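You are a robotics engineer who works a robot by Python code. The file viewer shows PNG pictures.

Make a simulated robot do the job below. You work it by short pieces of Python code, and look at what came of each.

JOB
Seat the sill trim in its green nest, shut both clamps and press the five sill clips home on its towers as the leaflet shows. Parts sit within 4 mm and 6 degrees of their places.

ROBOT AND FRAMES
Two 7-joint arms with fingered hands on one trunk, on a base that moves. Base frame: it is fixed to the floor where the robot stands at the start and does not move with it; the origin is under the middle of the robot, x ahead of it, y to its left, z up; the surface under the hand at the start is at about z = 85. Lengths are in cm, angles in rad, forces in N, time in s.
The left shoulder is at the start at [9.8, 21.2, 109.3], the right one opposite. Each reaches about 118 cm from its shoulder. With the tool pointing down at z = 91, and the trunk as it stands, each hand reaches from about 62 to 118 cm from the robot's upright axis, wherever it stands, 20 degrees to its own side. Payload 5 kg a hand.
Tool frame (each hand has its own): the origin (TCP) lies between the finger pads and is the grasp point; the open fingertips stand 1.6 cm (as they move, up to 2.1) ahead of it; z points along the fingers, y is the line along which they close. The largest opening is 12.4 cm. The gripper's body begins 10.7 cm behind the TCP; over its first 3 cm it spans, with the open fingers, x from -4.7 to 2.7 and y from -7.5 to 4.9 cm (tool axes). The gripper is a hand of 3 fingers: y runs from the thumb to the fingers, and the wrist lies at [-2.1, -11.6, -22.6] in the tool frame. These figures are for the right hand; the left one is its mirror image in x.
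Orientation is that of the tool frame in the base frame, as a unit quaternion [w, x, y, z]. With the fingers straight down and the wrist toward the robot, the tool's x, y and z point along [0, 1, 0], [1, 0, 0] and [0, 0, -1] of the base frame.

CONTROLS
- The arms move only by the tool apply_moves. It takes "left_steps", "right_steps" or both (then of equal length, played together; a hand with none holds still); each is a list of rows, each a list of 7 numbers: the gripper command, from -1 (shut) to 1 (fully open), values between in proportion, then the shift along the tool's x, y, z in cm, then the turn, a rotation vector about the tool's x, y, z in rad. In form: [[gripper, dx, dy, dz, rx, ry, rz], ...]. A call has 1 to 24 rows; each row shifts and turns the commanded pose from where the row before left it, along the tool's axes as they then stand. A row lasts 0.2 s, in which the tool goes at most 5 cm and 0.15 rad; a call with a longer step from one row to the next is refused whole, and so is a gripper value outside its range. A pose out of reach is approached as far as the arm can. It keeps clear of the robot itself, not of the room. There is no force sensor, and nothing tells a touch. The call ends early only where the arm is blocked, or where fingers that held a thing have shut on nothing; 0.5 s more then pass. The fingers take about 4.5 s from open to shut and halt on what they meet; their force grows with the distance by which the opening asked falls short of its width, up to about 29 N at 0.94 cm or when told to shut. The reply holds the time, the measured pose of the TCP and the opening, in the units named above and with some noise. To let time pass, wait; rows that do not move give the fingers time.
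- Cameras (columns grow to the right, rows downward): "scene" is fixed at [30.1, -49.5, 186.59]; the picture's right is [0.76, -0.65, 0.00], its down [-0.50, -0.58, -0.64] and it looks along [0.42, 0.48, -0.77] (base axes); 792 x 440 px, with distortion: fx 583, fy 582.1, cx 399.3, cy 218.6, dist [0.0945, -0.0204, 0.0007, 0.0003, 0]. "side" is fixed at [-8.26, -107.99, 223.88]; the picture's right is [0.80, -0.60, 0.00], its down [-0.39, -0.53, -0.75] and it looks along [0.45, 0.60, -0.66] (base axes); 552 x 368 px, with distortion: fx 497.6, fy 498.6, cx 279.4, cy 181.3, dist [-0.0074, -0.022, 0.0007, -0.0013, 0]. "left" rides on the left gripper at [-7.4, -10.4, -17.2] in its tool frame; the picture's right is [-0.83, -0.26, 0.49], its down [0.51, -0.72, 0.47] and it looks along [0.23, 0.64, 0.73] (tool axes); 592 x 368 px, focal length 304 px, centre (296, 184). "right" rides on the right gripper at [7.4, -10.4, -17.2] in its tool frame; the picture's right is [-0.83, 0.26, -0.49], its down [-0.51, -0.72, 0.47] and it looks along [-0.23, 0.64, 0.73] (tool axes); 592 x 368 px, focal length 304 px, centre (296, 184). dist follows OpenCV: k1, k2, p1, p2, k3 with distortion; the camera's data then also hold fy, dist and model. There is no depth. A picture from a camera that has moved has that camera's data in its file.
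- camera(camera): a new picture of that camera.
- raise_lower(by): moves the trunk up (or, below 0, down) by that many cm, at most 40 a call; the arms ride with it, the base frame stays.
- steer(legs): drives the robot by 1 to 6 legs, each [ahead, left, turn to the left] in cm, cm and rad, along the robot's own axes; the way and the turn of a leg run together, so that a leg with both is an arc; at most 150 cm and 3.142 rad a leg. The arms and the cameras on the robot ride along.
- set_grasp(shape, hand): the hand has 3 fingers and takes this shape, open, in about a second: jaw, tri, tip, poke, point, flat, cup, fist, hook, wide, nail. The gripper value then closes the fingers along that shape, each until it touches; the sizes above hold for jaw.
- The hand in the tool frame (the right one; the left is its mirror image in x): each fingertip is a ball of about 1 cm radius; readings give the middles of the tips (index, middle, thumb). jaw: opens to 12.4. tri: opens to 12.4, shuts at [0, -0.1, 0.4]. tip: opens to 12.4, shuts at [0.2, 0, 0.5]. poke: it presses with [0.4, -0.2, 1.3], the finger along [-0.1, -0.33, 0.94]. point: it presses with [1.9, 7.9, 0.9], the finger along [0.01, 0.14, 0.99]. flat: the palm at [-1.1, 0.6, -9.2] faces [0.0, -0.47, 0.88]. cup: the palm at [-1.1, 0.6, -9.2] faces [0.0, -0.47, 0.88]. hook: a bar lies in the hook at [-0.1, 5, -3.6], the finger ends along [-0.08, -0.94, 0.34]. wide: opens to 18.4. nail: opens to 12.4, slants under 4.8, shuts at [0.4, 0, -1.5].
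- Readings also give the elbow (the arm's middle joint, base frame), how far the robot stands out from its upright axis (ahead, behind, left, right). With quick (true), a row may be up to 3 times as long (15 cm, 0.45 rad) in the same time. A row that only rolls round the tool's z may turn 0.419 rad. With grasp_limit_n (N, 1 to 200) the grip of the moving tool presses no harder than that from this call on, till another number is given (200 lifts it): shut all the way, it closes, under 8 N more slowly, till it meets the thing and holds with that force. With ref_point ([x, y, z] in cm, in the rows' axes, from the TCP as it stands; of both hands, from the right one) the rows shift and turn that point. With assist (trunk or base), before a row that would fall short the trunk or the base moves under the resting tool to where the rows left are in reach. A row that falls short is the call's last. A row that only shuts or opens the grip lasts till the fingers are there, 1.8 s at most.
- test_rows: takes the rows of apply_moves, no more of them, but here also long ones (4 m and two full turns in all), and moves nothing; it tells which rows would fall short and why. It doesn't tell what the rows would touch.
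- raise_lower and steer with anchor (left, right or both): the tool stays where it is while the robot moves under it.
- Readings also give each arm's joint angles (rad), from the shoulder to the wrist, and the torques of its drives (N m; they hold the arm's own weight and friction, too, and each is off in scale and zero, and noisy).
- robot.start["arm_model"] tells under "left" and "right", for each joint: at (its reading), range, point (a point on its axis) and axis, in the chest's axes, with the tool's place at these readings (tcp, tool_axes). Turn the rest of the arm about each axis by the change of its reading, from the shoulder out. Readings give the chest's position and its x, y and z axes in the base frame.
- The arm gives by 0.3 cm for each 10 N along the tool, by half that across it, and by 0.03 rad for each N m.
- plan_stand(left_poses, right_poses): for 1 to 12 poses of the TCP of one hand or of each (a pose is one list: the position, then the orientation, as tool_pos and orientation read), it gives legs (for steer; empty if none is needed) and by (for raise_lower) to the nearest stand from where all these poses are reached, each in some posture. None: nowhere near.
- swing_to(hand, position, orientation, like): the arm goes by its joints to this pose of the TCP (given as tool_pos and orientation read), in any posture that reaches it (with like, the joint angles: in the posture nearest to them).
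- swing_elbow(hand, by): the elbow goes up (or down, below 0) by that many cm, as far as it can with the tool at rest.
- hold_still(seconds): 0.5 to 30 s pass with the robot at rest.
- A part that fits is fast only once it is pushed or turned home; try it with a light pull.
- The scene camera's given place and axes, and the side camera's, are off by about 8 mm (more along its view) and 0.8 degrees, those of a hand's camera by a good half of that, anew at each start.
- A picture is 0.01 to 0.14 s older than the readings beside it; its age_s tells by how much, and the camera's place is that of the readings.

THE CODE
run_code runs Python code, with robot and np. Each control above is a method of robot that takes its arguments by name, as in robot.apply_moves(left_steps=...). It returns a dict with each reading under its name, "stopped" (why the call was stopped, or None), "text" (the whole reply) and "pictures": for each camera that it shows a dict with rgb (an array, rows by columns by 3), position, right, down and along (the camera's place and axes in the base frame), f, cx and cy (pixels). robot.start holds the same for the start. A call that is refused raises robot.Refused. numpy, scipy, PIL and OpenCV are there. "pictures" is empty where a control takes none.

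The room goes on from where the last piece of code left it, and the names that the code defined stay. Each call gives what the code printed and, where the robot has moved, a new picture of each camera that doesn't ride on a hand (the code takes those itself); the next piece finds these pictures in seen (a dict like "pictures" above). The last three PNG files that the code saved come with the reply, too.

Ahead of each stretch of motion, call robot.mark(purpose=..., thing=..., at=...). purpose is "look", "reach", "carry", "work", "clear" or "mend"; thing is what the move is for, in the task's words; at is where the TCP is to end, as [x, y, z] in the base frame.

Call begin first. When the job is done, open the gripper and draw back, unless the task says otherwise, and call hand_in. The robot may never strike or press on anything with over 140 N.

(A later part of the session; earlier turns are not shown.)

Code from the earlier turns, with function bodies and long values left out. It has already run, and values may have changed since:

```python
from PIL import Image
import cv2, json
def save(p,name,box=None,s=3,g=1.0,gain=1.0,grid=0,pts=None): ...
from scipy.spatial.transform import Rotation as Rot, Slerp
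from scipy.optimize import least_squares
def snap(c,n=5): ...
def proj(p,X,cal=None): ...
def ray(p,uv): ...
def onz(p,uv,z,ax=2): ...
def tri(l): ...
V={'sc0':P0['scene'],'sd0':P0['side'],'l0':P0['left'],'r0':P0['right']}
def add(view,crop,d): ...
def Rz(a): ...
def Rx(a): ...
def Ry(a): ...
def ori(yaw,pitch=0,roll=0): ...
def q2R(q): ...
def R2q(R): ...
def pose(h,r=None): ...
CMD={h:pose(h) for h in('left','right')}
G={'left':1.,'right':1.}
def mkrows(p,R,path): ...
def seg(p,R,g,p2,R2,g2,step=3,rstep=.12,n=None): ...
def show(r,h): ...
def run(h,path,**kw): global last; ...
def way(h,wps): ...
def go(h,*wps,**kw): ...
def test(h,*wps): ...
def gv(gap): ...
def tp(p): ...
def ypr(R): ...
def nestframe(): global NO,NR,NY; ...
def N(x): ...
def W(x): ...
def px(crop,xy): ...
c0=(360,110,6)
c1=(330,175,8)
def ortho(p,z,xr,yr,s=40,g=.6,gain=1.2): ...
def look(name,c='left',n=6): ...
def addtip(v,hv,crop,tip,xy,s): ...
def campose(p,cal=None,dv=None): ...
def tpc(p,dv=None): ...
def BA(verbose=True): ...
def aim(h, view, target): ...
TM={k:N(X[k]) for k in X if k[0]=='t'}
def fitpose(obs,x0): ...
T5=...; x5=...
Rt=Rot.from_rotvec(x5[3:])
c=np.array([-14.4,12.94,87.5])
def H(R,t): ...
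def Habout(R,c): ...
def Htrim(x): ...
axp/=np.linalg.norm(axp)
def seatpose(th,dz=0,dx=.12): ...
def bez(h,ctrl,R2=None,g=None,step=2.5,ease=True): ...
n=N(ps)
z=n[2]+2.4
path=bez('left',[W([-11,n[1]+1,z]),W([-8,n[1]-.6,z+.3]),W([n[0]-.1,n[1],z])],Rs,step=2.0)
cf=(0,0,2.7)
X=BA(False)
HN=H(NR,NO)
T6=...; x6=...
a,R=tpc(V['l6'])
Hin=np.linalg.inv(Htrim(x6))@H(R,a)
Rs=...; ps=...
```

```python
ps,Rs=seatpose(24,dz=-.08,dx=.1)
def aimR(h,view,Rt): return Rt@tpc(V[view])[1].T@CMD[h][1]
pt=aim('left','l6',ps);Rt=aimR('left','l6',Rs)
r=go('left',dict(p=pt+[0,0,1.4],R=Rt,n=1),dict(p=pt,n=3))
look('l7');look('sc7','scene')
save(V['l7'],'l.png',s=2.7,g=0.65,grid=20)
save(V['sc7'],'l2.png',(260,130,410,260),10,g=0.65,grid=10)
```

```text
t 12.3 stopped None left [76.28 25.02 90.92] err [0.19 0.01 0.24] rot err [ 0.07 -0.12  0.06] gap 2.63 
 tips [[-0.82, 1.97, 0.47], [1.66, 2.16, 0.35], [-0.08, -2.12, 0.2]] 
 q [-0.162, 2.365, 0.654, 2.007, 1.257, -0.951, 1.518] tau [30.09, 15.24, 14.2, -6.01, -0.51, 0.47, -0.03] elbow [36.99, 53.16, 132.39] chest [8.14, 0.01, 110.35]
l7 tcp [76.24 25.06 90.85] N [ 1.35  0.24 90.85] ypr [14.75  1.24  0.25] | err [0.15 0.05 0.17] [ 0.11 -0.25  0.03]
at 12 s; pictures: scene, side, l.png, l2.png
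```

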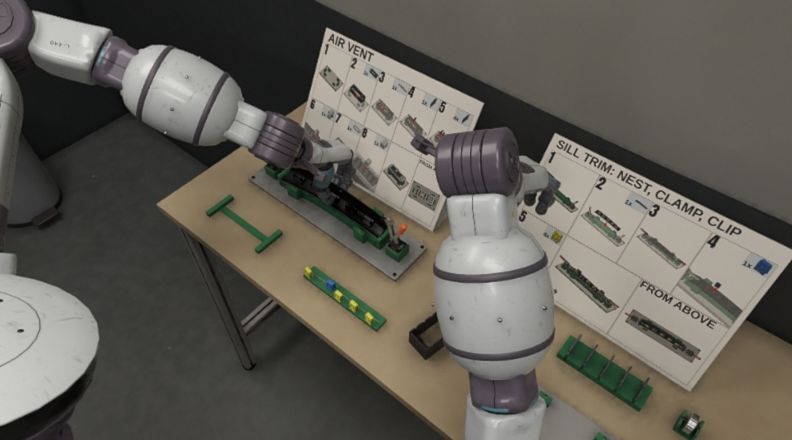

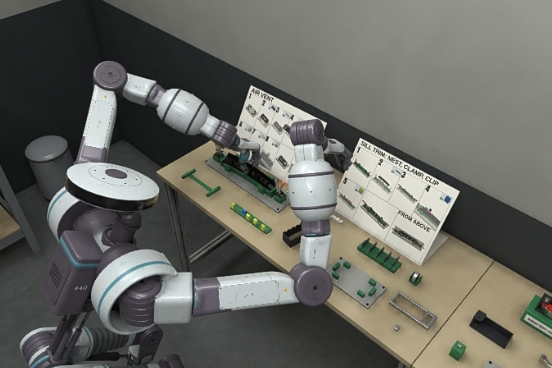

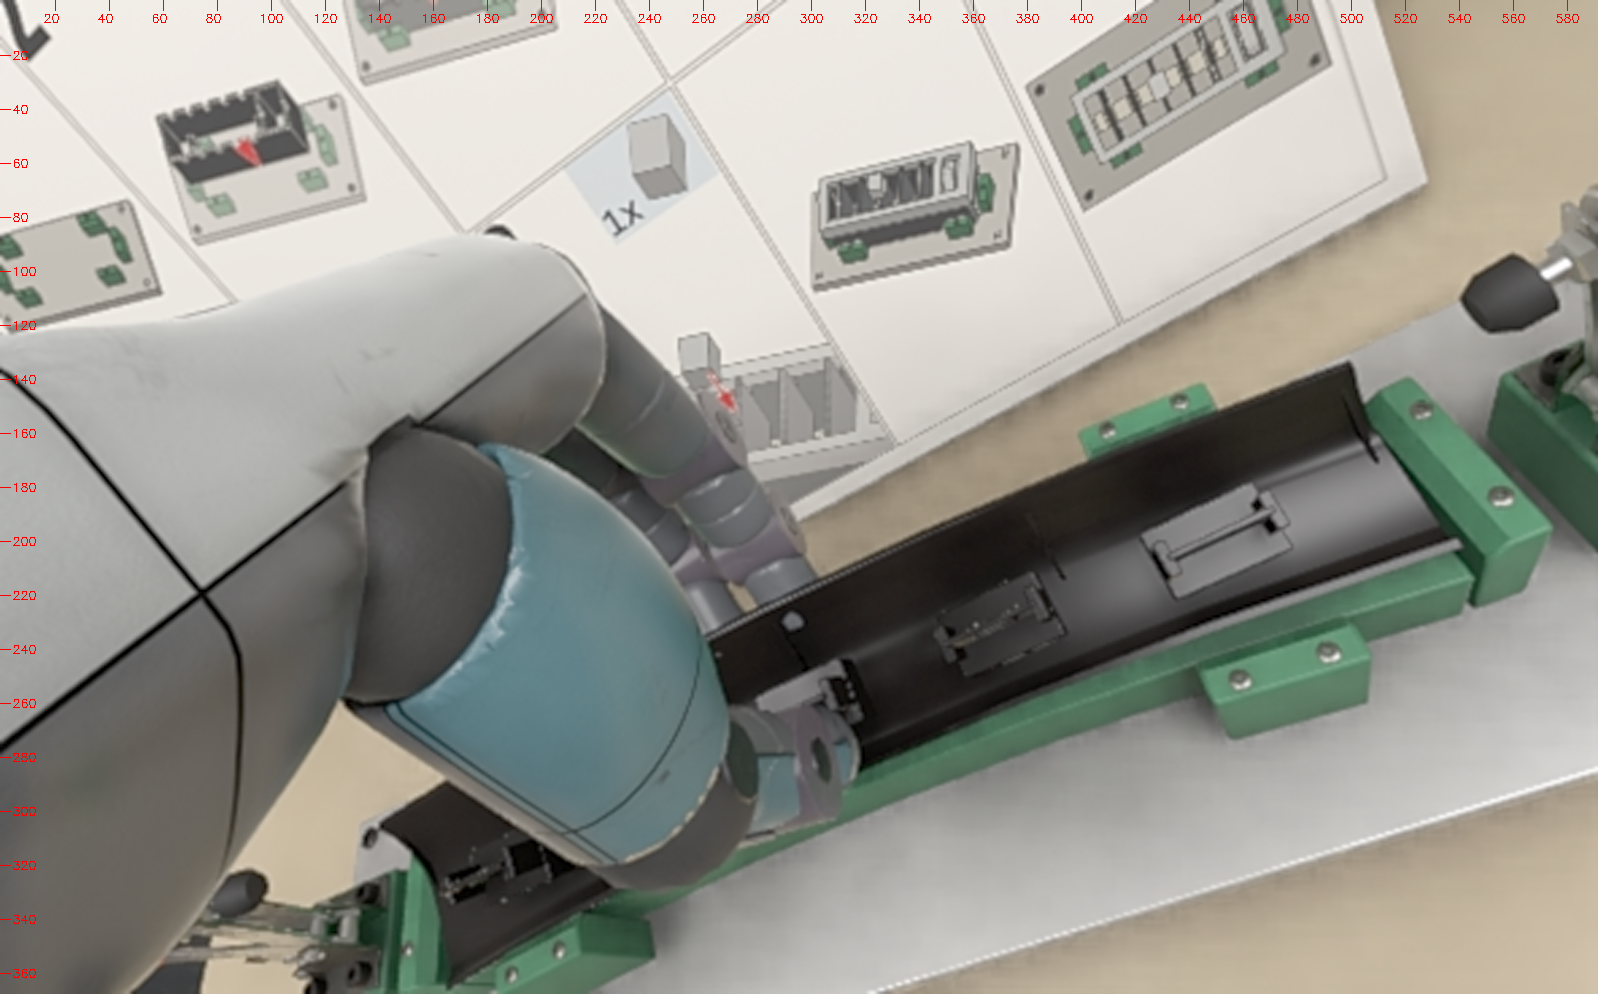

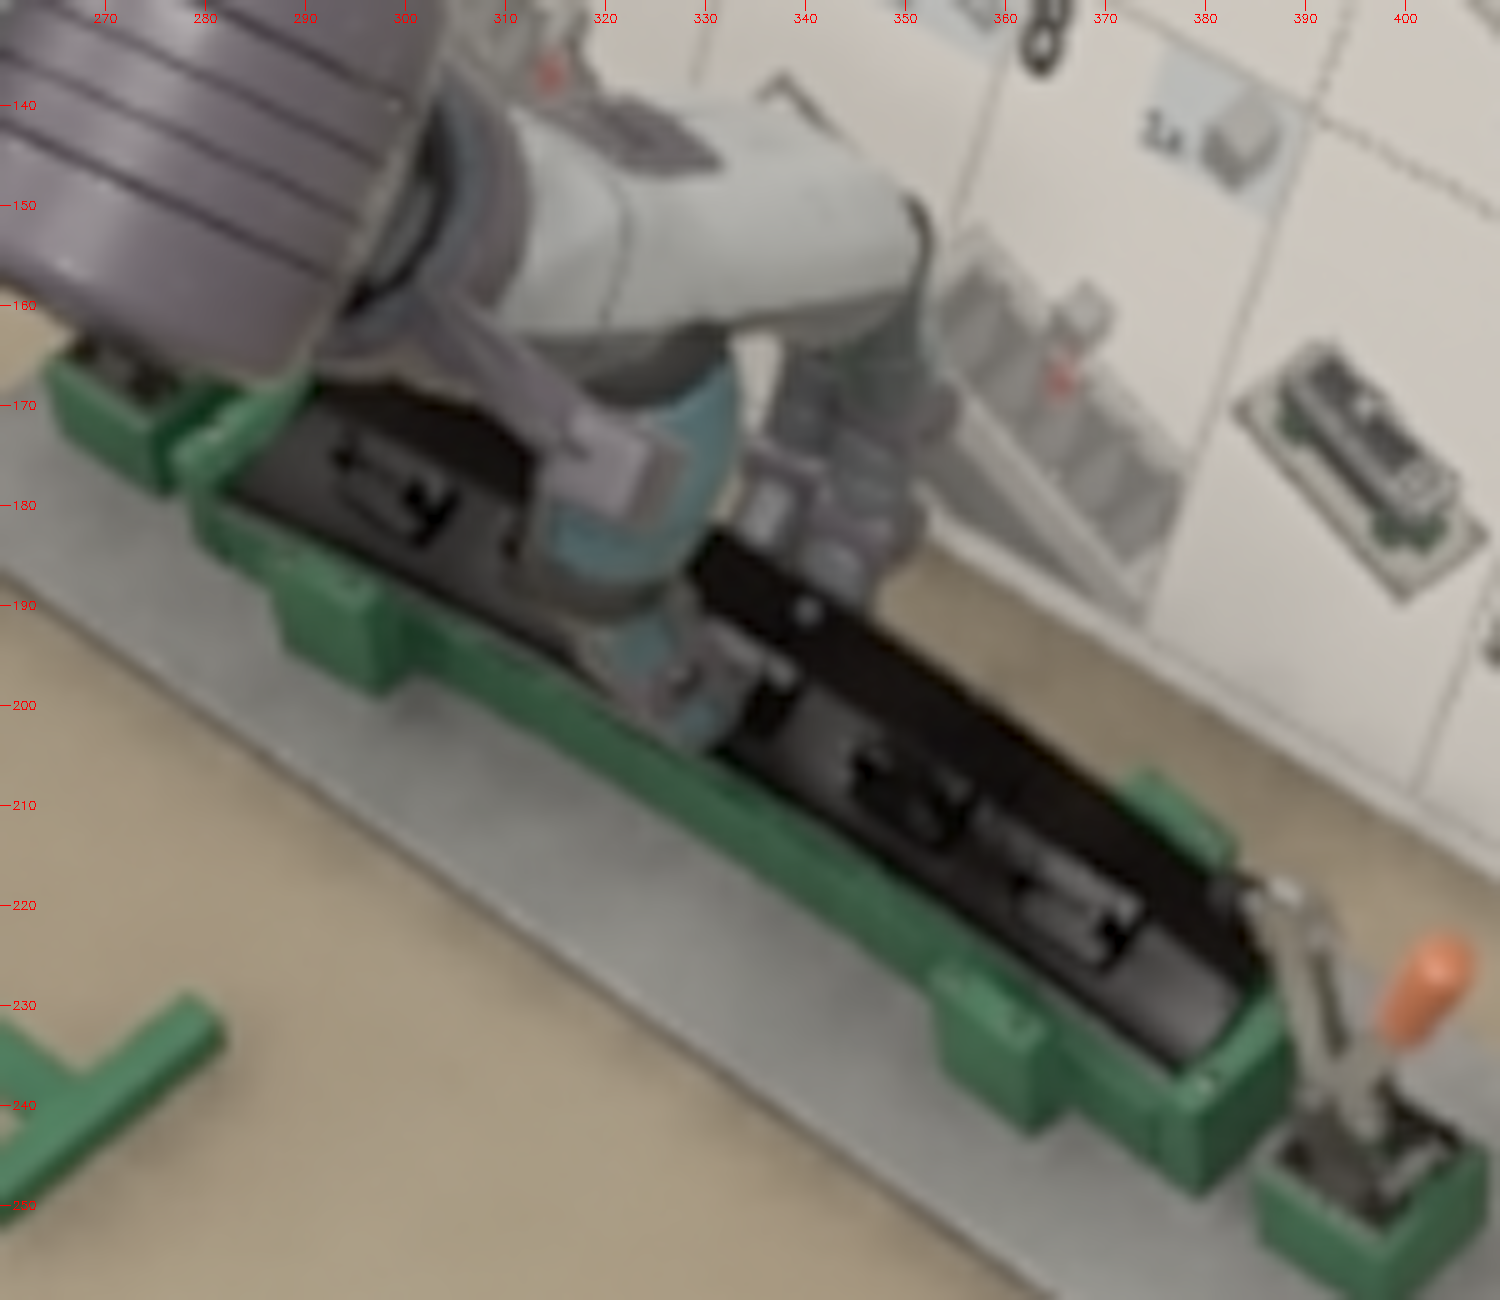

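```python
add('l7',cf,dict(g2a=(1240,680),g2c=(1329,652),e3=(1501,496),e4=(1422,410),g1c=(559,950),g1a=(512,974),e1=(407,950),g1b=(654,956),g2d=(1232,741),g2b=(1369,702),lfR=(1428,182),padL=(242,891),g3a=(1108,431),g3c=(1180,401),B=(370,838)))
X=BA(False); nestframe(); HN=H(NR,NO)
x7,T7=fitpose([('l7',cf,dict(tRF=(1352,361),tRN=(1462,547),t5nl=(1177,599),t5nr=(1292,547),tLF=(379,822),tLN=(451,982))),('sc7',(260,130,10),dict(tRN=(1185,1075),tLN=(220,495)))],[15,-12,4,0,-.5,0])
for k in TM: print(k,T7(TM[k]))
for k in ['nLN','nRN','nLF','e1','e2','e3','e4']: print(k,N(X[k]))
a,R=tpc(V['l7']); print('tcp',N(a),ypr(R))
save(V['l7'],'l.png',(400,110,592,280),7,g=0.65,grid=20)
```

```text
cost 128.3753475089081
scene [-0.2   0.12  0.45] [-0.02  0.2   0.11] sd [0.34 0.3  0.26] [0.15 0.16 0.1 ]
side [ 0.25  0.   -0.68] [-0.43  0.11  0.3 ] sd [0.52 0.52 0.57] [0.15 0.15 0.17]
left [-0.03 -0.06  0.47] [0.09 0.08 0.19] sd [0.07 0.08 0.14] [0.14 0.11 0.09]
right [ 0.15  0.2  -0.72] [-0.04  0.32 -0.23] sd [0.22 0.2  0.25] [0.21 0.24 0.24]
l0 [ 0.03  0.02 -0.03] [0.09 0.08 0.09]
r0 [ 0.02 -0.05  0.02] [-0.05 -0.02 -0.01]
l1 [ 0.16 -0.03 -0.04] [ 0.04 -0.03 -0.11]
l2 [-0.03 -0.04 -0.21] [-0.12 -0.04  0.04]
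l3 [-0.06 -0.02  0.01] [-0.03  0.05 -0.11]
l5 [-0.03 -0.02  0.02] [ 0.03  0.02 -0.02]
l6 [0.02 0.08 0.1 ] [-0.06 -0.04  0.  ]
l7 [-0.08  0.08  0.06] [ 0.1  -0.03  0.06]
g2b [74.1  12.99 86.22] [0.08 0.09 0.11] {'sc0': 0.4, 'l0': 1.2, 'l1': 0.4, 'l2': 0.5, 'l5': 0.6, 'l6': 0.1, 'l7': 0.3}
nRN [75.79 10.52 88.04] [0.09 0.09 0.12] {'l1': 0.2, 'l0': 0.1, 'l5': 1.0, 'l6': 0.5}
l1 l1 [-1.13 -1.68]; l1 l1 [0.03 0.2 ]; l2 l2 [ 0.07 -0.95]; l2 l2 [-0.33  1.  ]; sc2 l2 [0.35 0.14]; sc2 l2 [0.35 0.11]; sc2 l2 [-0.73  1.19]; sc0 r0 [-0.79  0.08]; sc0 r0 [ 0.21 -0.06]; sc0 l0 [-0.01 -0.21]; sc0 l0 [-0.31  0.29]; nest [75.03 24.64  0.  ] 9.374424819293871
res [ 1.64 -0.11 -1.02 -1.41 -0.31  0.22  0.04  0.45  0.46 -0.66 -0.33  0.57 -1.49  0.44 -0.3   0.49] 
 t [ 15.19 -12.93   3.05] ypr [  0.96 -21.78  -0.24]
tLF [ 1.94 14.01 91.53]
tLN [-2.37 13.85 88.78]
tRF [  2.03 -13.82  91.53]
tRN [ -1.19 -13.96  88.83]
t3nr [-0.24 -1.06 90.18]
t5nl [-0.58 -8.7  90.18]
t5nr [ -0.5  -11.13  90.17]
nLN [-2.12 13.99 88.02]
nRN [ -1.55 -14.06  88.04]
nLF [ 3.26 14.02 89.15]
e1 [-1.24 14.96 89.44]
e2 [ 1.73 14.94 89.44]
e3 [ -0.85 -14.87  89.43]
e4 [  1.52 -14.87  89.42]
tcp [ 1.2   0.31 90.91] [14.81  1.19  0.33]
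at 12 s; pictures: l.png
```

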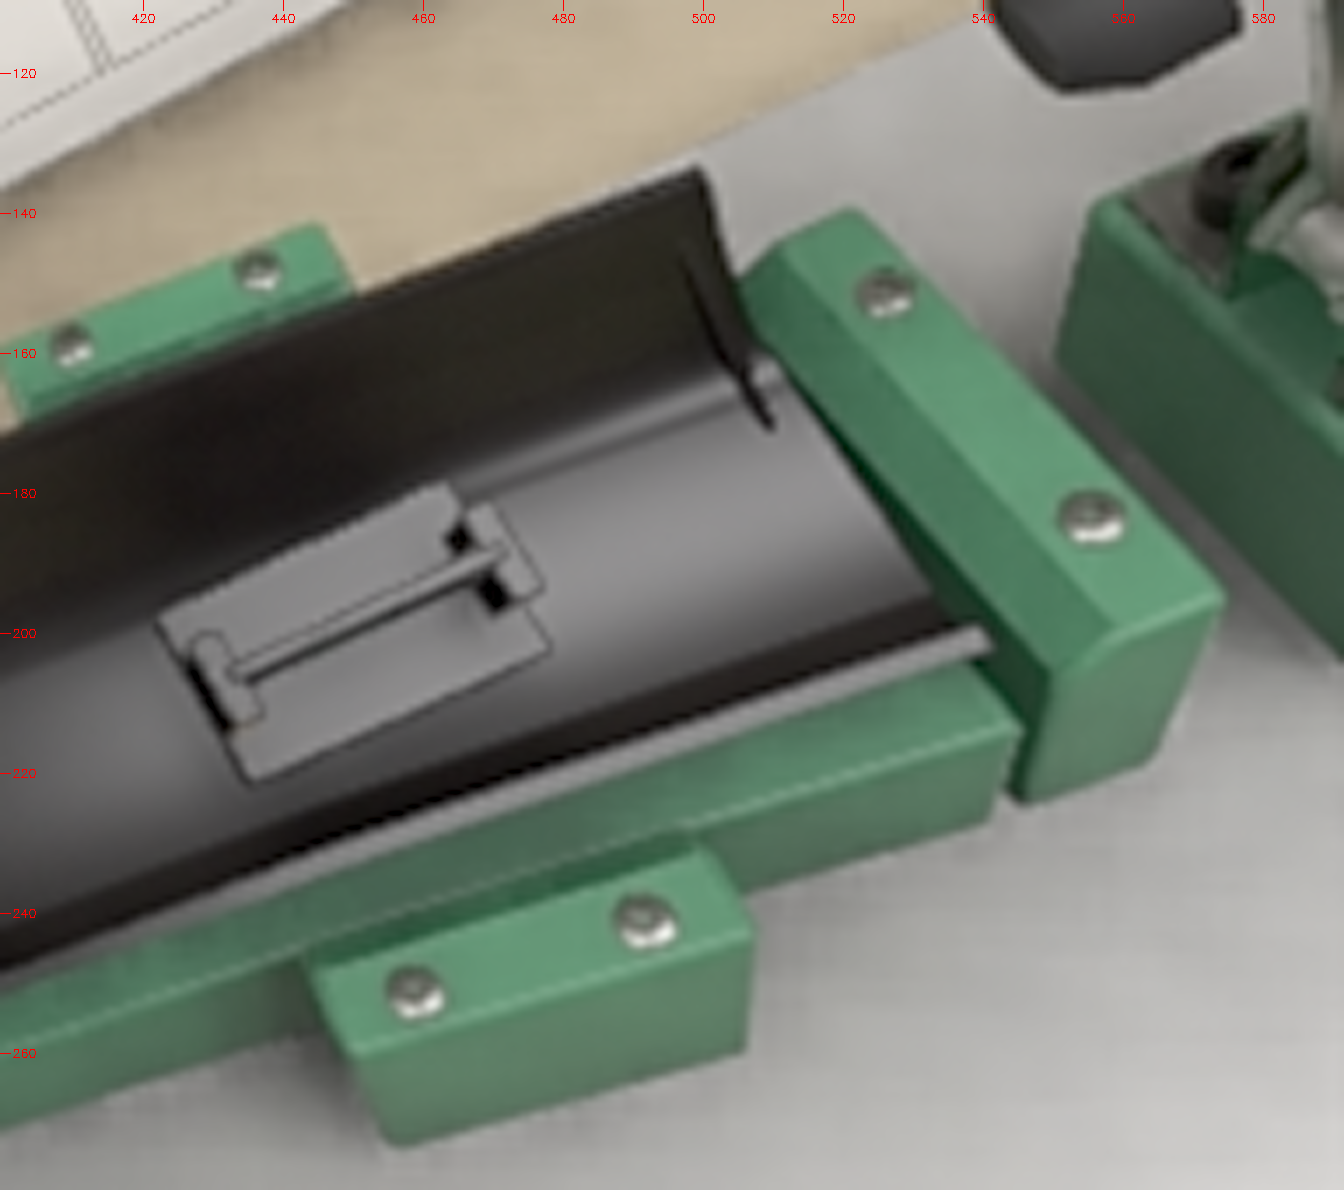

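```python
p=CMD['left'][0]+NR@[0,.04,-.18]; R=Rz(-1)@CMD['left'][1]
r=go('left',dict(p=p,R=R,n=2),dict(g=gv(3.4),n=1),dict(g=gv(6.6),n=1))
look('l8');look('sc8','scene')
save(V['l8'],'l.png',s=2.7,g=0.65,grid=20)
save(V['sc8'],'l2.png',(260,130,410,260),10,g=0.65,grid=10)
```

```text
t 14.8 stopped None left [76.14 25.12 90.46] err [ 0.06  0.07 -0.04] rot err [ 0.06 -0.12  0.16] gap 6.72 
 tips [[-0.84, 4.27, 0.45], [1.6, 4.3, 0.48], [0.01, -4.39, 0.35]] 
 q [-0.166, 2.361, 0.651, 2.009, 1.251, -0.939, 1.504] tau [34.22, 15.21, 15.66, -5.92, -0.97, 0.3, 0.1] elbow [37.09, 53.45, 132.02] chest [8.12, 0.02, 110.34]
l8 tcp [76.27 25.09 90.42] N [ 1.29  0.24 90.42] ypr [13.71  1.32  0.1 ] | err [ 0.18  0.04 -0.08] [ 0.07 -0.17 -0.12]
at 15 s; pictures: scene, side, l.png, l2.png
```

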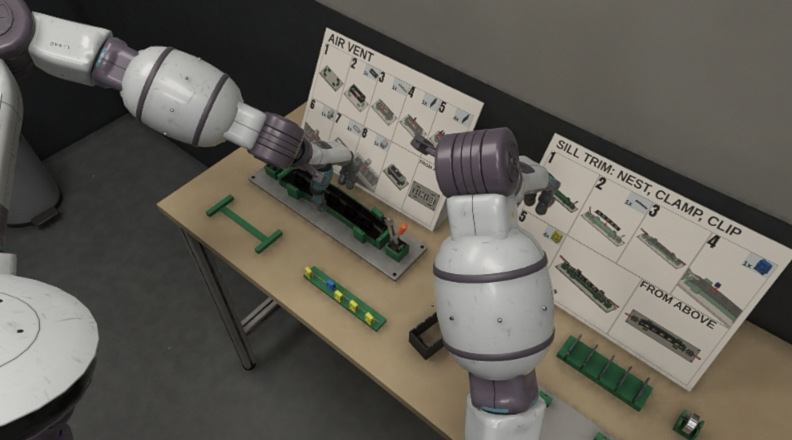

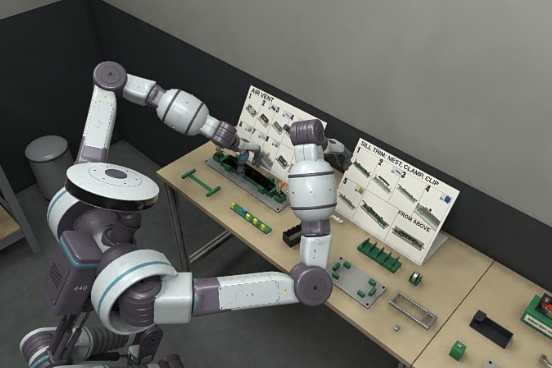

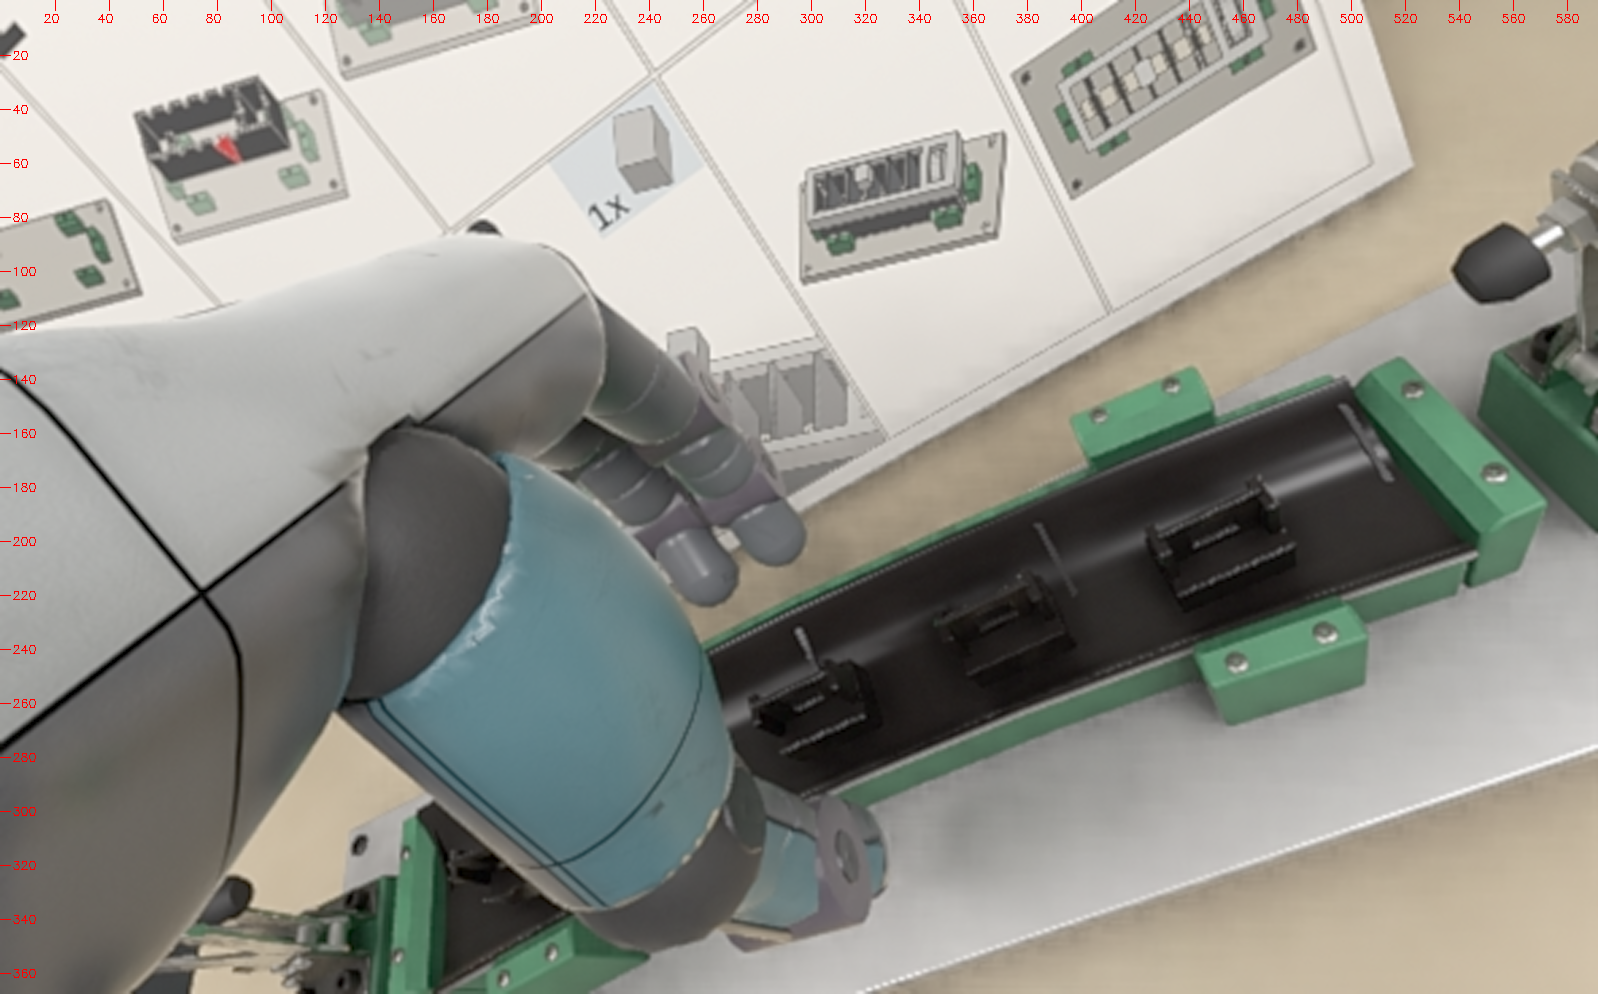

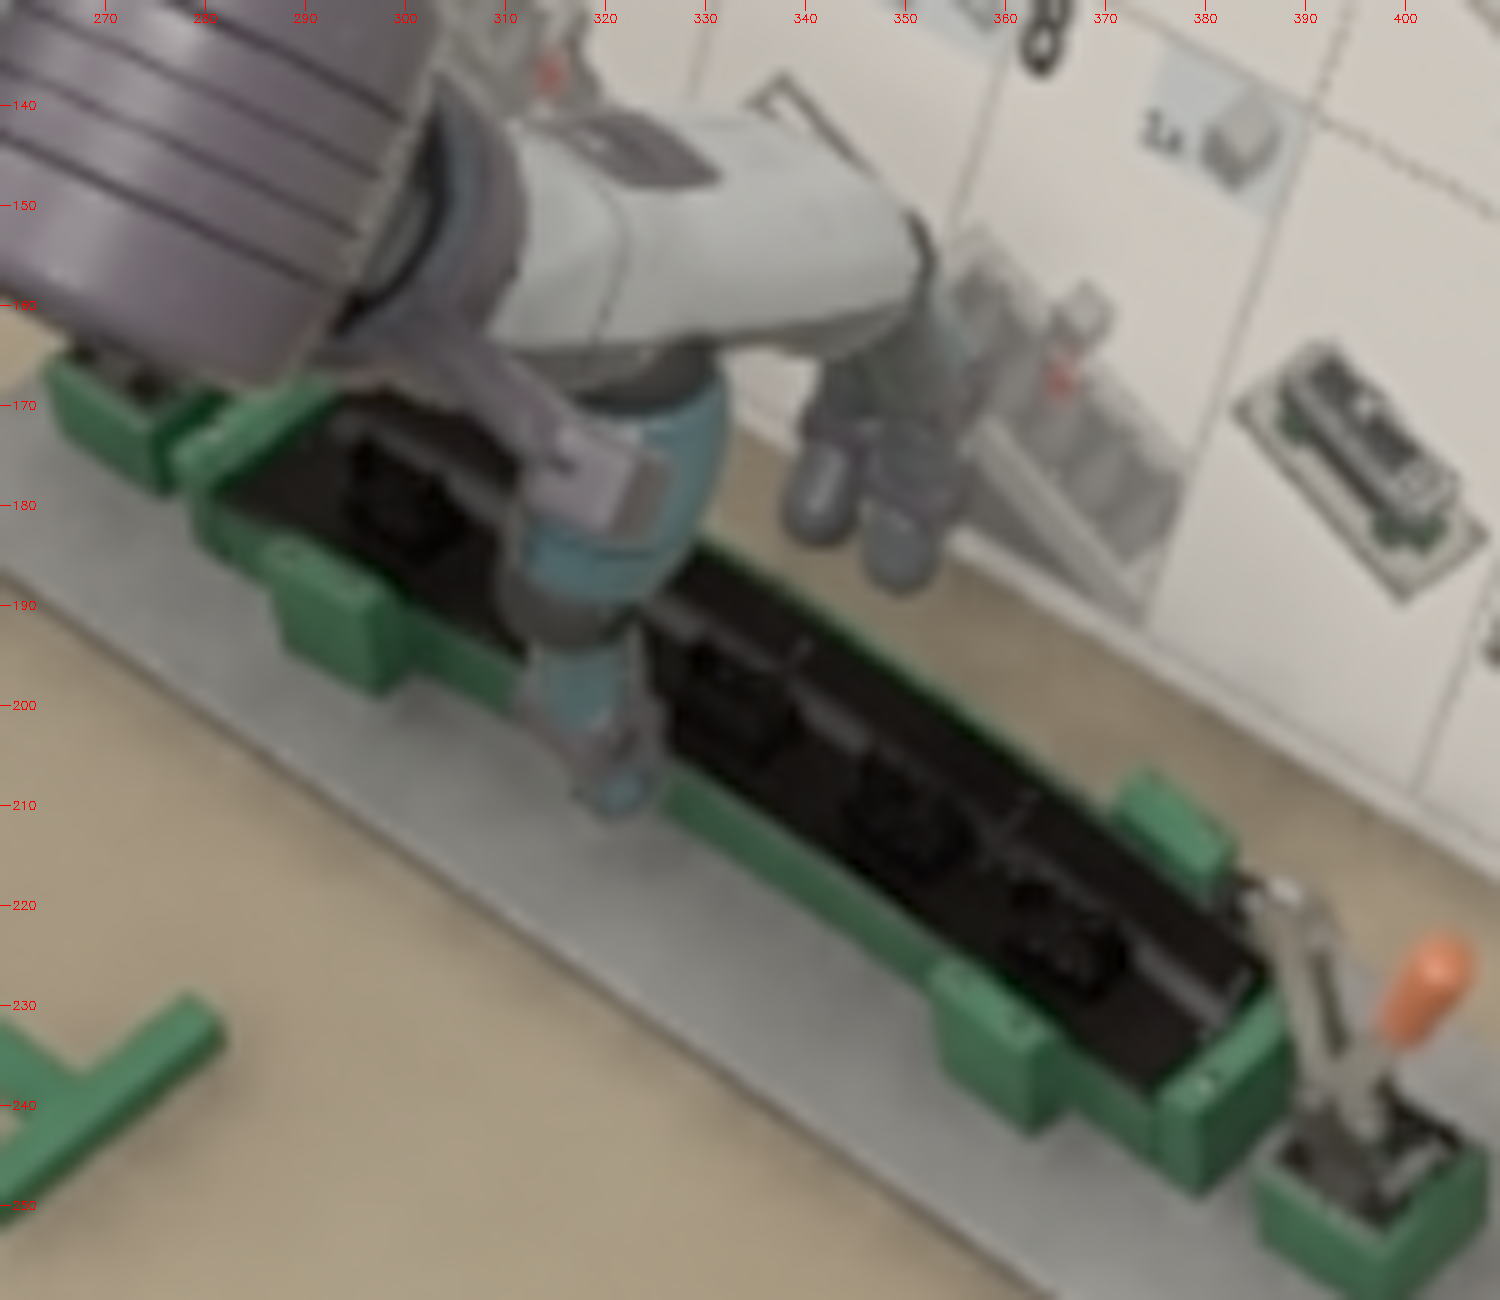

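```python
add('l8',cf,dict(g2a=(1237,662),g2c=(1325,632),e3=(1495,473),e4=(1414,390),g1c=(552,952),g1a=(504,978),e1=(398,956),e2=(405,854),g1b=(648,958),g2d=(1229,726),g2b=(1365,684),lfR=(1413,166),g3a=(1099,415),g3c=(1171,385),B=(359,846)))
addtip('sc8','l8',(260,130,10),[-.85,4.28,.47],(900,555),.4);addtip('sc8','l8',(260,130,10),[1.6,4.3,.5],(820,510),.4)
addtip('l8','l8',cf,[-.85,4.28,.47],(777,537),1.3);addtip('l8','l8',cf,[1.6,4.3,.5],(709,576),1.3)
X=BA(False); nestframe(); HN=H(NR,NO)
x8,T8=fitpose([('l8',cf,dict(tRF=(1346,376),tRN=(1479,556),t5nl=(1178,591),t5nr=(1295,541),t3nr=(868,711))),('sc8',(260,130,10),dict(tLN=(208,500)))],[15,-12,2,0,0,0])
for k in TM: print(k,T8(TM[k]))
save(V['l0'],'l.png',(325,105,400,185),14,g=0.7,grid=10)
save(V['sc0'],'l2.png',(372,208,418,266),20,g=0.7,grid=10)
save(V['r0'],'l3.png',(0,205,50,280),14,g=0.6,grid=10)
```

```text
cost 140.2502281884092
scene [-0.16  0.05  0.41] [-0.07  0.19  0.12] sd [0.33 0.29 0.26] [0.14 0.16 0.1 ]
side [ 0.27  0.01 -0.79] [-0.44  0.11  0.3 ] sd [0.52 0.52 0.57] [0.15 0.15 0.16]
left [-0.02 -0.03  0.48] [0.06 0.07 0.21] sd [0.06 0.07 0.13] [0.13 0.11 0.09]
right [ 0.15  0.21 -0.71] [-0.04  0.33 -0.22] sd [0.22 0.2  0.25] [0.21 0.24 0.24]
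l0 [ 0.03  0.02 -0.03] [0.07 0.08 0.09]
r0 [ 0.03 -0.06  0.01] [-0.05 -0.02 -0.01]
l1 [ 0.17 -0.04 -0.05] [ 0.02 -0.03 -0.11]
l2 [-0.02 -0.05 -0.22] [-0.13 -0.05  0.04]
l3 [-0.05 -0.03 -0.01] [-0.04  0.05 -0.11]
l5 [-0.02 -0.03  0.01] [ 0.02  0.02 -0.02]
l6 [0.06 0.06 0.08] [-0.08 -0.07 -0.01]
l7 [-0.04  0.07  0.03] [ 0.06 -0.05  0.04]
l8 [-0.12  0.06  0.09] [0.13 0.07 0.01]
g2b [74.12 12.98 86.15] [0.08 0.08 0.11] {'sc0': 0.4, 'l0': 1.2, 'l1': 0.4, 'l2': 0.5, 'l5': 0.6, 'l6': 0.1, 'l7': 0.3, 'l8': 0.1}
nRN [75.81 10.51 87.96] [0.09 0.09 0.11] {'l1': 0.2, 'l0': 0.2, 'l5': 1.0, 'l6': 0.5}
l1 l1 [-1.26 -2.19]; l1 l1 [-0.09 -0.29]; l2 l2 [-0.06 -1.46]; l2 l2 [-0.46  0.51]; sc2 l2 [0.38 0.05]; sc2 l2 [0.38 0.02]; sc2 l2 [-0.68  1.11]; sc0 r0 [-0.85  0.04]; sc0 r0 [ 0.13 -0.09]; sc0 l0 [-0.06 -0.34]; sc0 l0 [-0.31  0.2 ]; sc8 l8 [0.11 0.33]; sc8 l8 [-0.36  0.24]; l8 l8 [ 0.27 -0.5 ]; l8 l8 [-0.01  0.56]; nest [75.05 24.66  0.  ] 9.376071079031815
res [ 0.42  0.38 -0.16 -3.08  0.42  0.42 -0.38  0.25 -0.29  0.27  0.81 -0.34] 
 t [ 15.33 -13.06   1.8 ] ypr [-0.15  2.71 -0.24]
tLF [ 2.63 13.86 89.62]
tLN [-2.43 13.78 88.91]
tRF [  2.21 -13.97  89.78]
tRN [ -1.83 -14.05  88.66]
t3nr [-0.18 -1.17 89.4 ]
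t5nl [-0.62 -8.8  89.59]
t5nr [ -0.6  -11.23  89.58]
at 15 s; pictures: l.png, l2.png, l3.png
```

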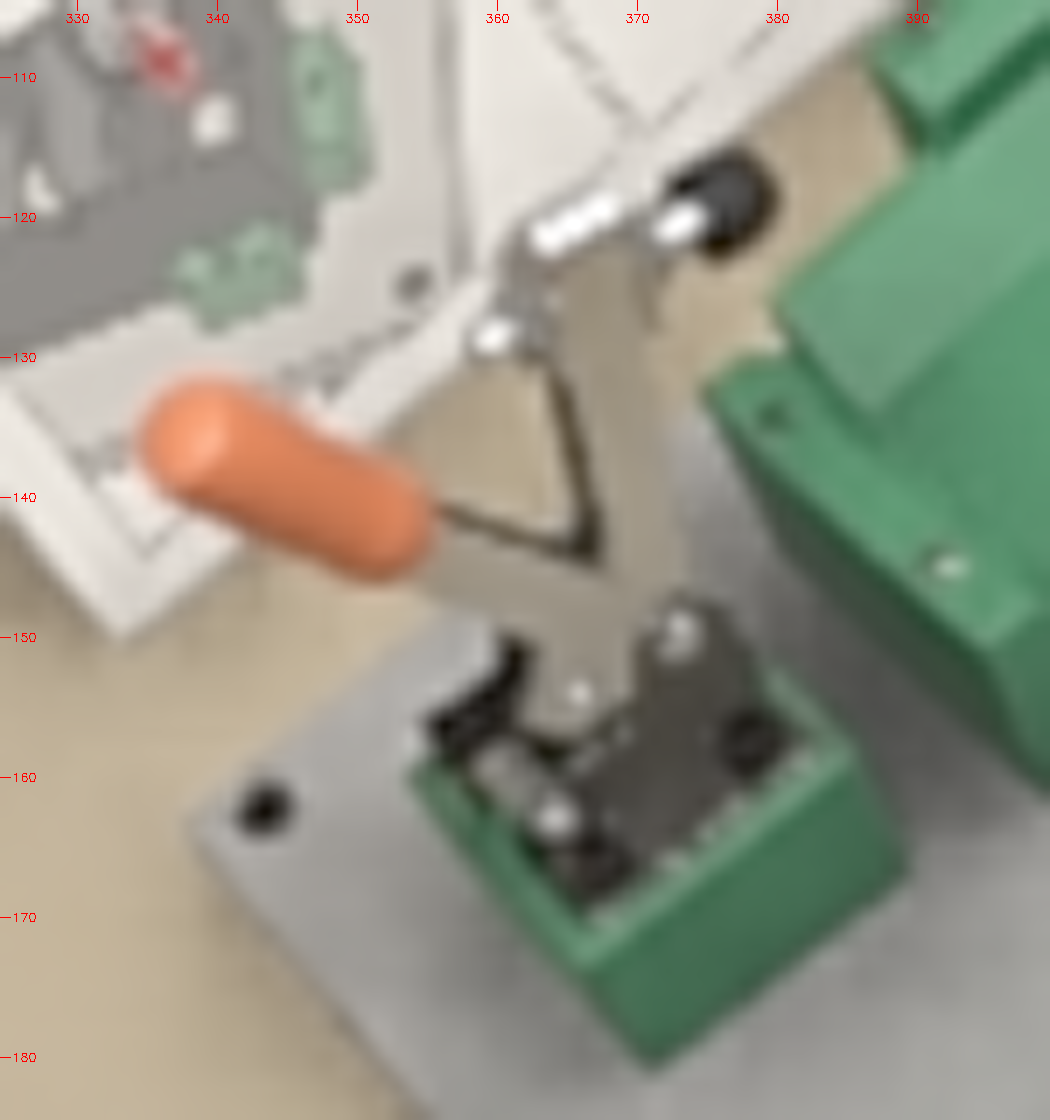

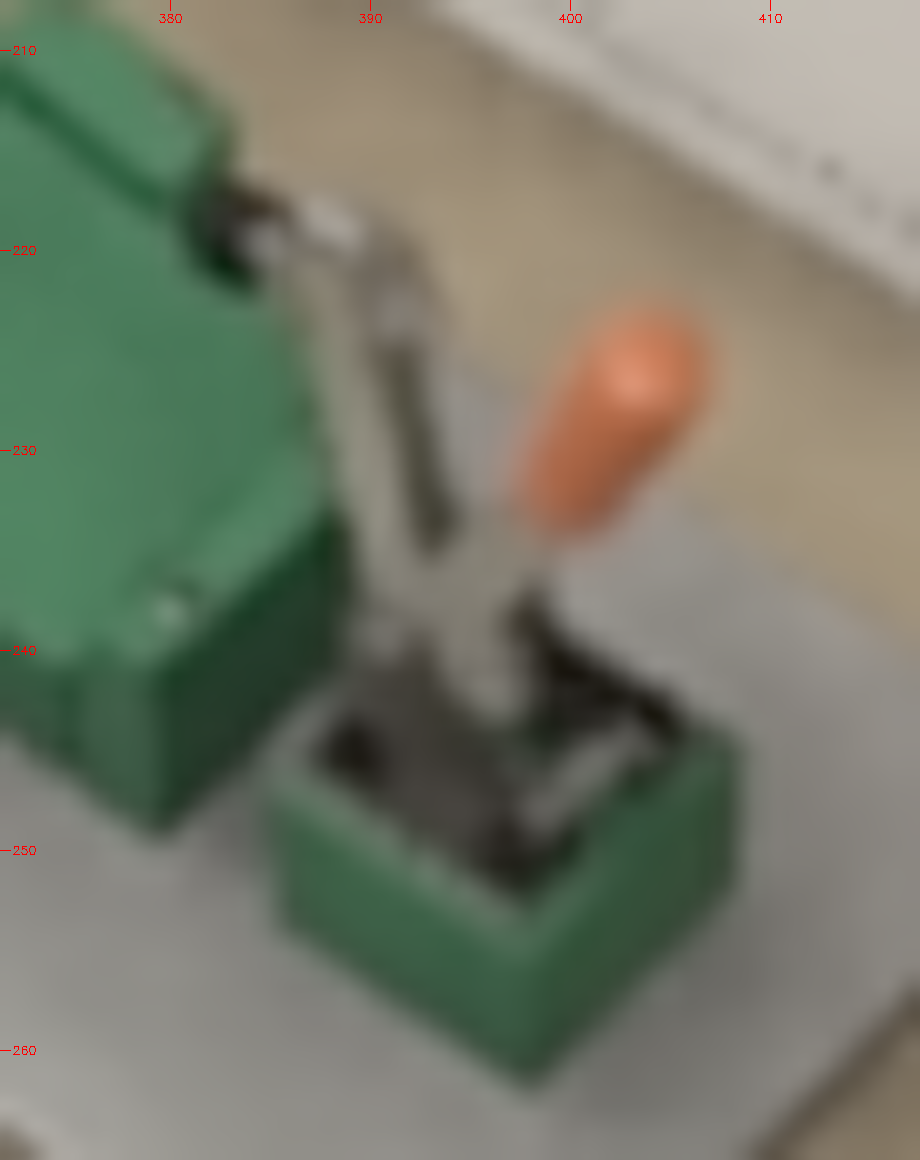

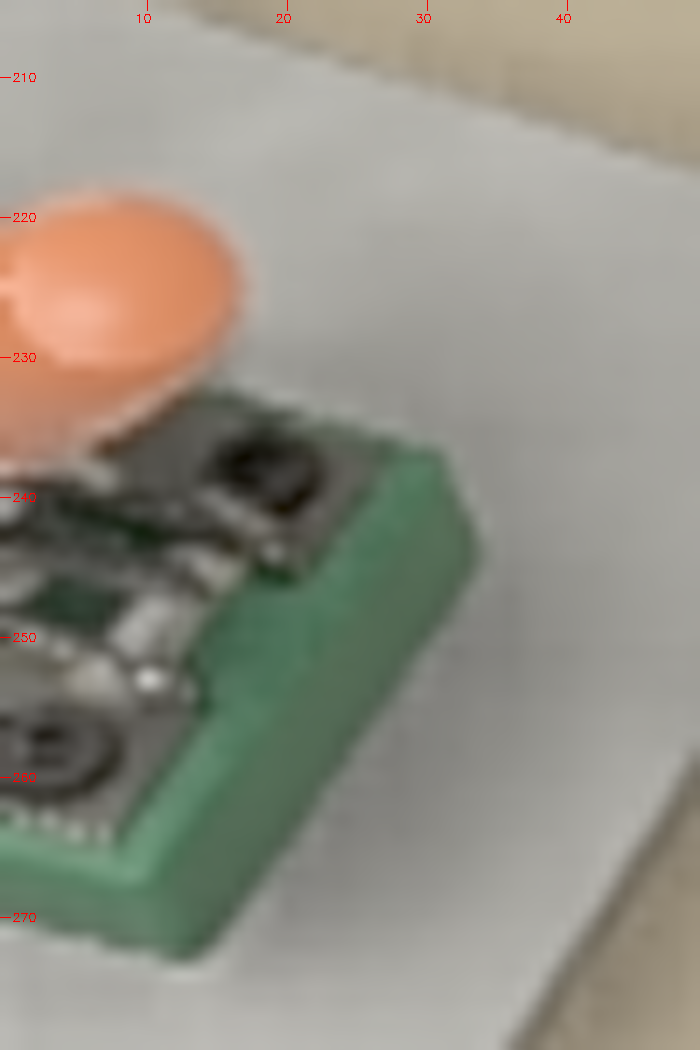

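```python
def onN(p,uv,val,ax):
    t,d=ray(p,uv);t=N(t);d=d@NR;return t+d*(val-t[ax])/d[ax]
cc=(325,105,14)
for nm,xy,x in [('tip',(205,438),0),('grip base',(375,522),0),('rivet arm',(678,632),-.7),('rivet h',(581,694),-.45),('rear',(553,818),-.7),('pad',(722,203),0),('armtop',(590,260),-.3),('blocktop',(580,962),-1.75)]:
    print(nm,onN(V['l0'],px(cc,xy),x,0))
cc=(372,208,20)
for nm,xy,x in [('tip',(645,368),0),('grip base',(572,490),0),('rivet arm',(380,635),-.7),('rivet h',(480,680),-.45),('pad',(235,235),0)]:
    print(nm,onN(V['sc0'],px(cc,xy),x,0))
print(N(X['hL']),N(X['hR']),N(X['padL']))
def orthoX(p,x,yr,zr,s=60,g=.7):
    zs=np.arange(zr[1],zr[0],-1/s);ys=np.arange(yr[1],yr[0],-1/s)
    YY,ZZ=np.meshgrid(ys,zs);P3=W(np.stack([np.full(YY.size,x),YY.ravel(),ZZ.ravel()],1))
    uv=proj(p,P3).astype(np.float32).reshape(*YY.shape,2)
    im=cv2.remap(p['f32'],uv[...,0],uv[...,1],cv2.INTER_CUBIC)
    im=np.ascontiguousarray((np.clip(im/255,0,1)**g*255).astype(np.uint8))
    for z in range(zr[0],zr[1]+1):
        yy=int((zr[1]-z)*s);cv2.putText(im,str(z),(2,yy+4),0,.4,(255,0,0),1)
        for y in range(yr[0],yr[1]+1): cv2.circle(im,(int((yr[1]-y)*s),yy),1,(255,0,0),-1)
    for y in range(yr[0],yr[1]+1): cv2.putText(im,str(y),(int((yr[1]-y)*s)-6,12),0,.4,(255,0,0),1)
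    return im
Image.fromarray(np.hstack([orthoX(V['l0'],-.3,(12,24),(85,99)),orthoX(V['sc0'],-.3,(-24,-12),(85,99))])).save('o.png')
```

```text
tip [-0.   20.34 96.42]
grip base [ 0.   19.41 93.98]
rivet arm [-0.7  17.51 90.5 ]
rivet h [-0.45 18.64 90.38]
rear [-0.7  19.6  89.33]
pad [-0.   14.98 94.45]
armtop [-0.3  16.43 95.31]
blocktop [-1.75 20.32 88.44]
tip [  0.   -20.36  96.56]
grip base [  0.   -19.43  93.87]
rivet arm [ -0.7  -17.45  90.52]
rivet h [ -0.45 -18.58  90.45]
pad [  0.   -14.97  94.46]
[-0.08 20.38 96.46] [  0.11 -20.4   96.46] [-0.06 14.99 94.54]
at 15 s; pictures: o.png
```

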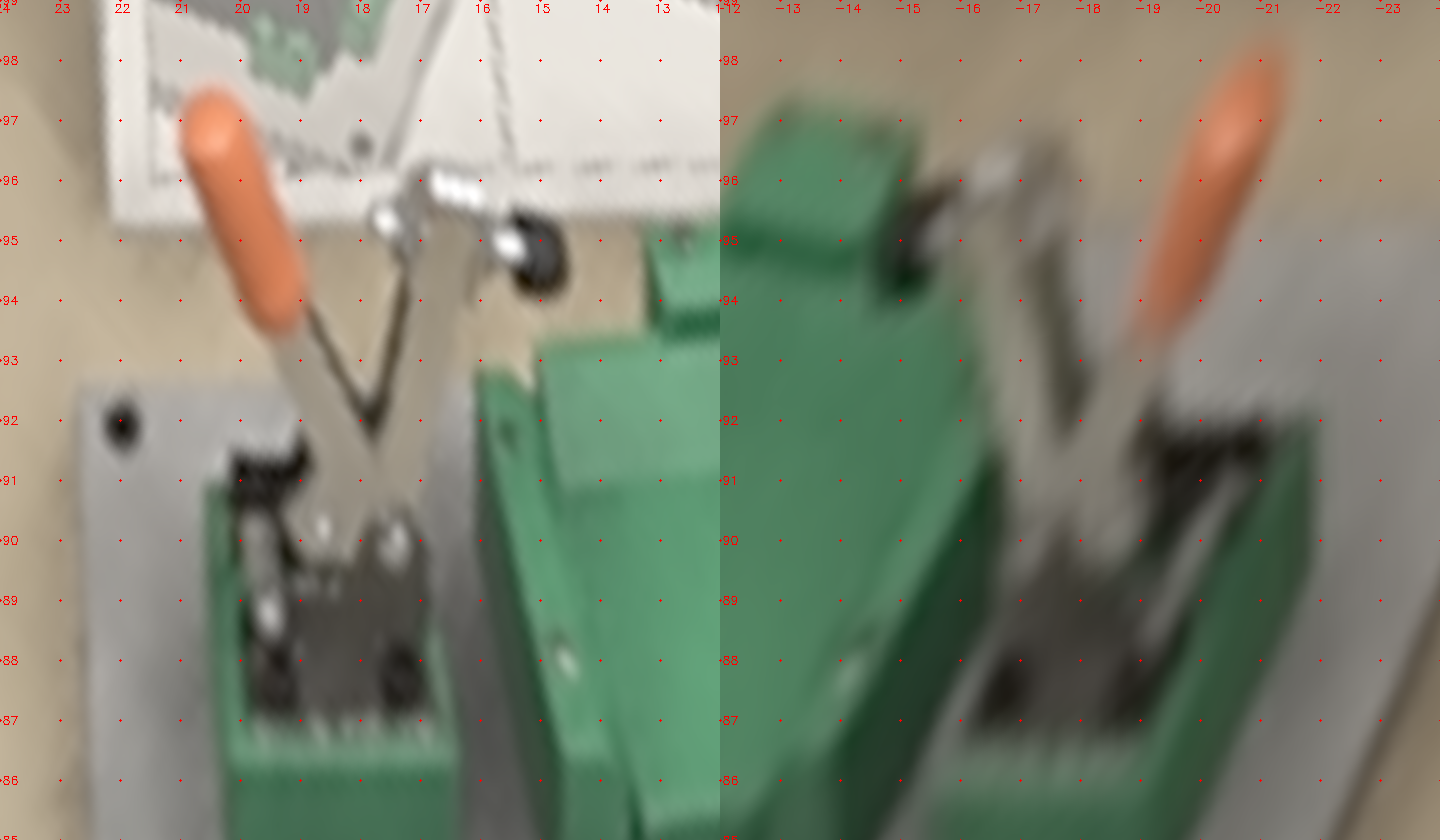

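```python
Image.fromarray(np.vstack([ortho(V['sc0'],87.5,(-19,-11),(-28,-4),s=60,g=1,gain=1),ortho(V['sd0'],87.5,(-19,-11),(-28,-4),s=60,g=1,gain=1)])).save('o.png')
save(V['l1'],'l.png',(550,135,592,195),16,g=1,grid=10)
R0=ori(NY)
test('left',dict(p=W([0,5,99]),R=R0),dict(p=W([0,18.5,97.3])),dict(p=W([0,24,92.5])),dict(p=W([0,20,99])),dict(p=[62.5,9.1,87.5]),dict(p=W([0,5,91])),dict(p=[63.6,-1.9,93],R=ori(0)),dict(p=[63.6,-1.9,87.5]),dict(p=W([0,-10,91]),R=R0))
test('left',dict(p=W([0,-5,99]),R=R0),dict(p=W([0,-18.5,97.3])),dict(p=W([0,-24,92.5])))
test('right',dict(p=W([0,-18.5,102]),R=R0),dict(p=W([0,-18.5,97.3])),dict(p=W([0,-24,92.5])))
print(onz(V['r0'],(183,220),85.4),onz(V['sc0'],(689,391),85.4))
```

```text
every row is in reach
left fingertips at the last pose, as now bent (base frame): [[81.2, 14.8, 90.5], [80.8, 17.1, 90.5], [72.5, 14.2, 90.7]]
left hand would fall short: row 3 (row 3: joint 2 at its end (1 is at the shoulder); short by 2.4 cm and 0.0 rad; another posture of the arm reaches the last pose; with assist the robot looks for a place from which the rows are in reach)
left fingertips at the last pose, as now bent (base frame): [[83.5, 1.0, 92.0], [83.1, 3.3, 92.0], [74.8, 0.3, 92.2]]
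every row is in reach
right fingertips at the last pose, as now bent (base frame): [[85.9, 3.0, 92.3], [86.4, 0.5, 92.2], [71.9, -0.2, 92.5]]
[92.07 -8.36 85.4 ] [ 97.65 -49.74  85.4 ]
at 15 s; pictures: scene, side, o.png, l.png
```

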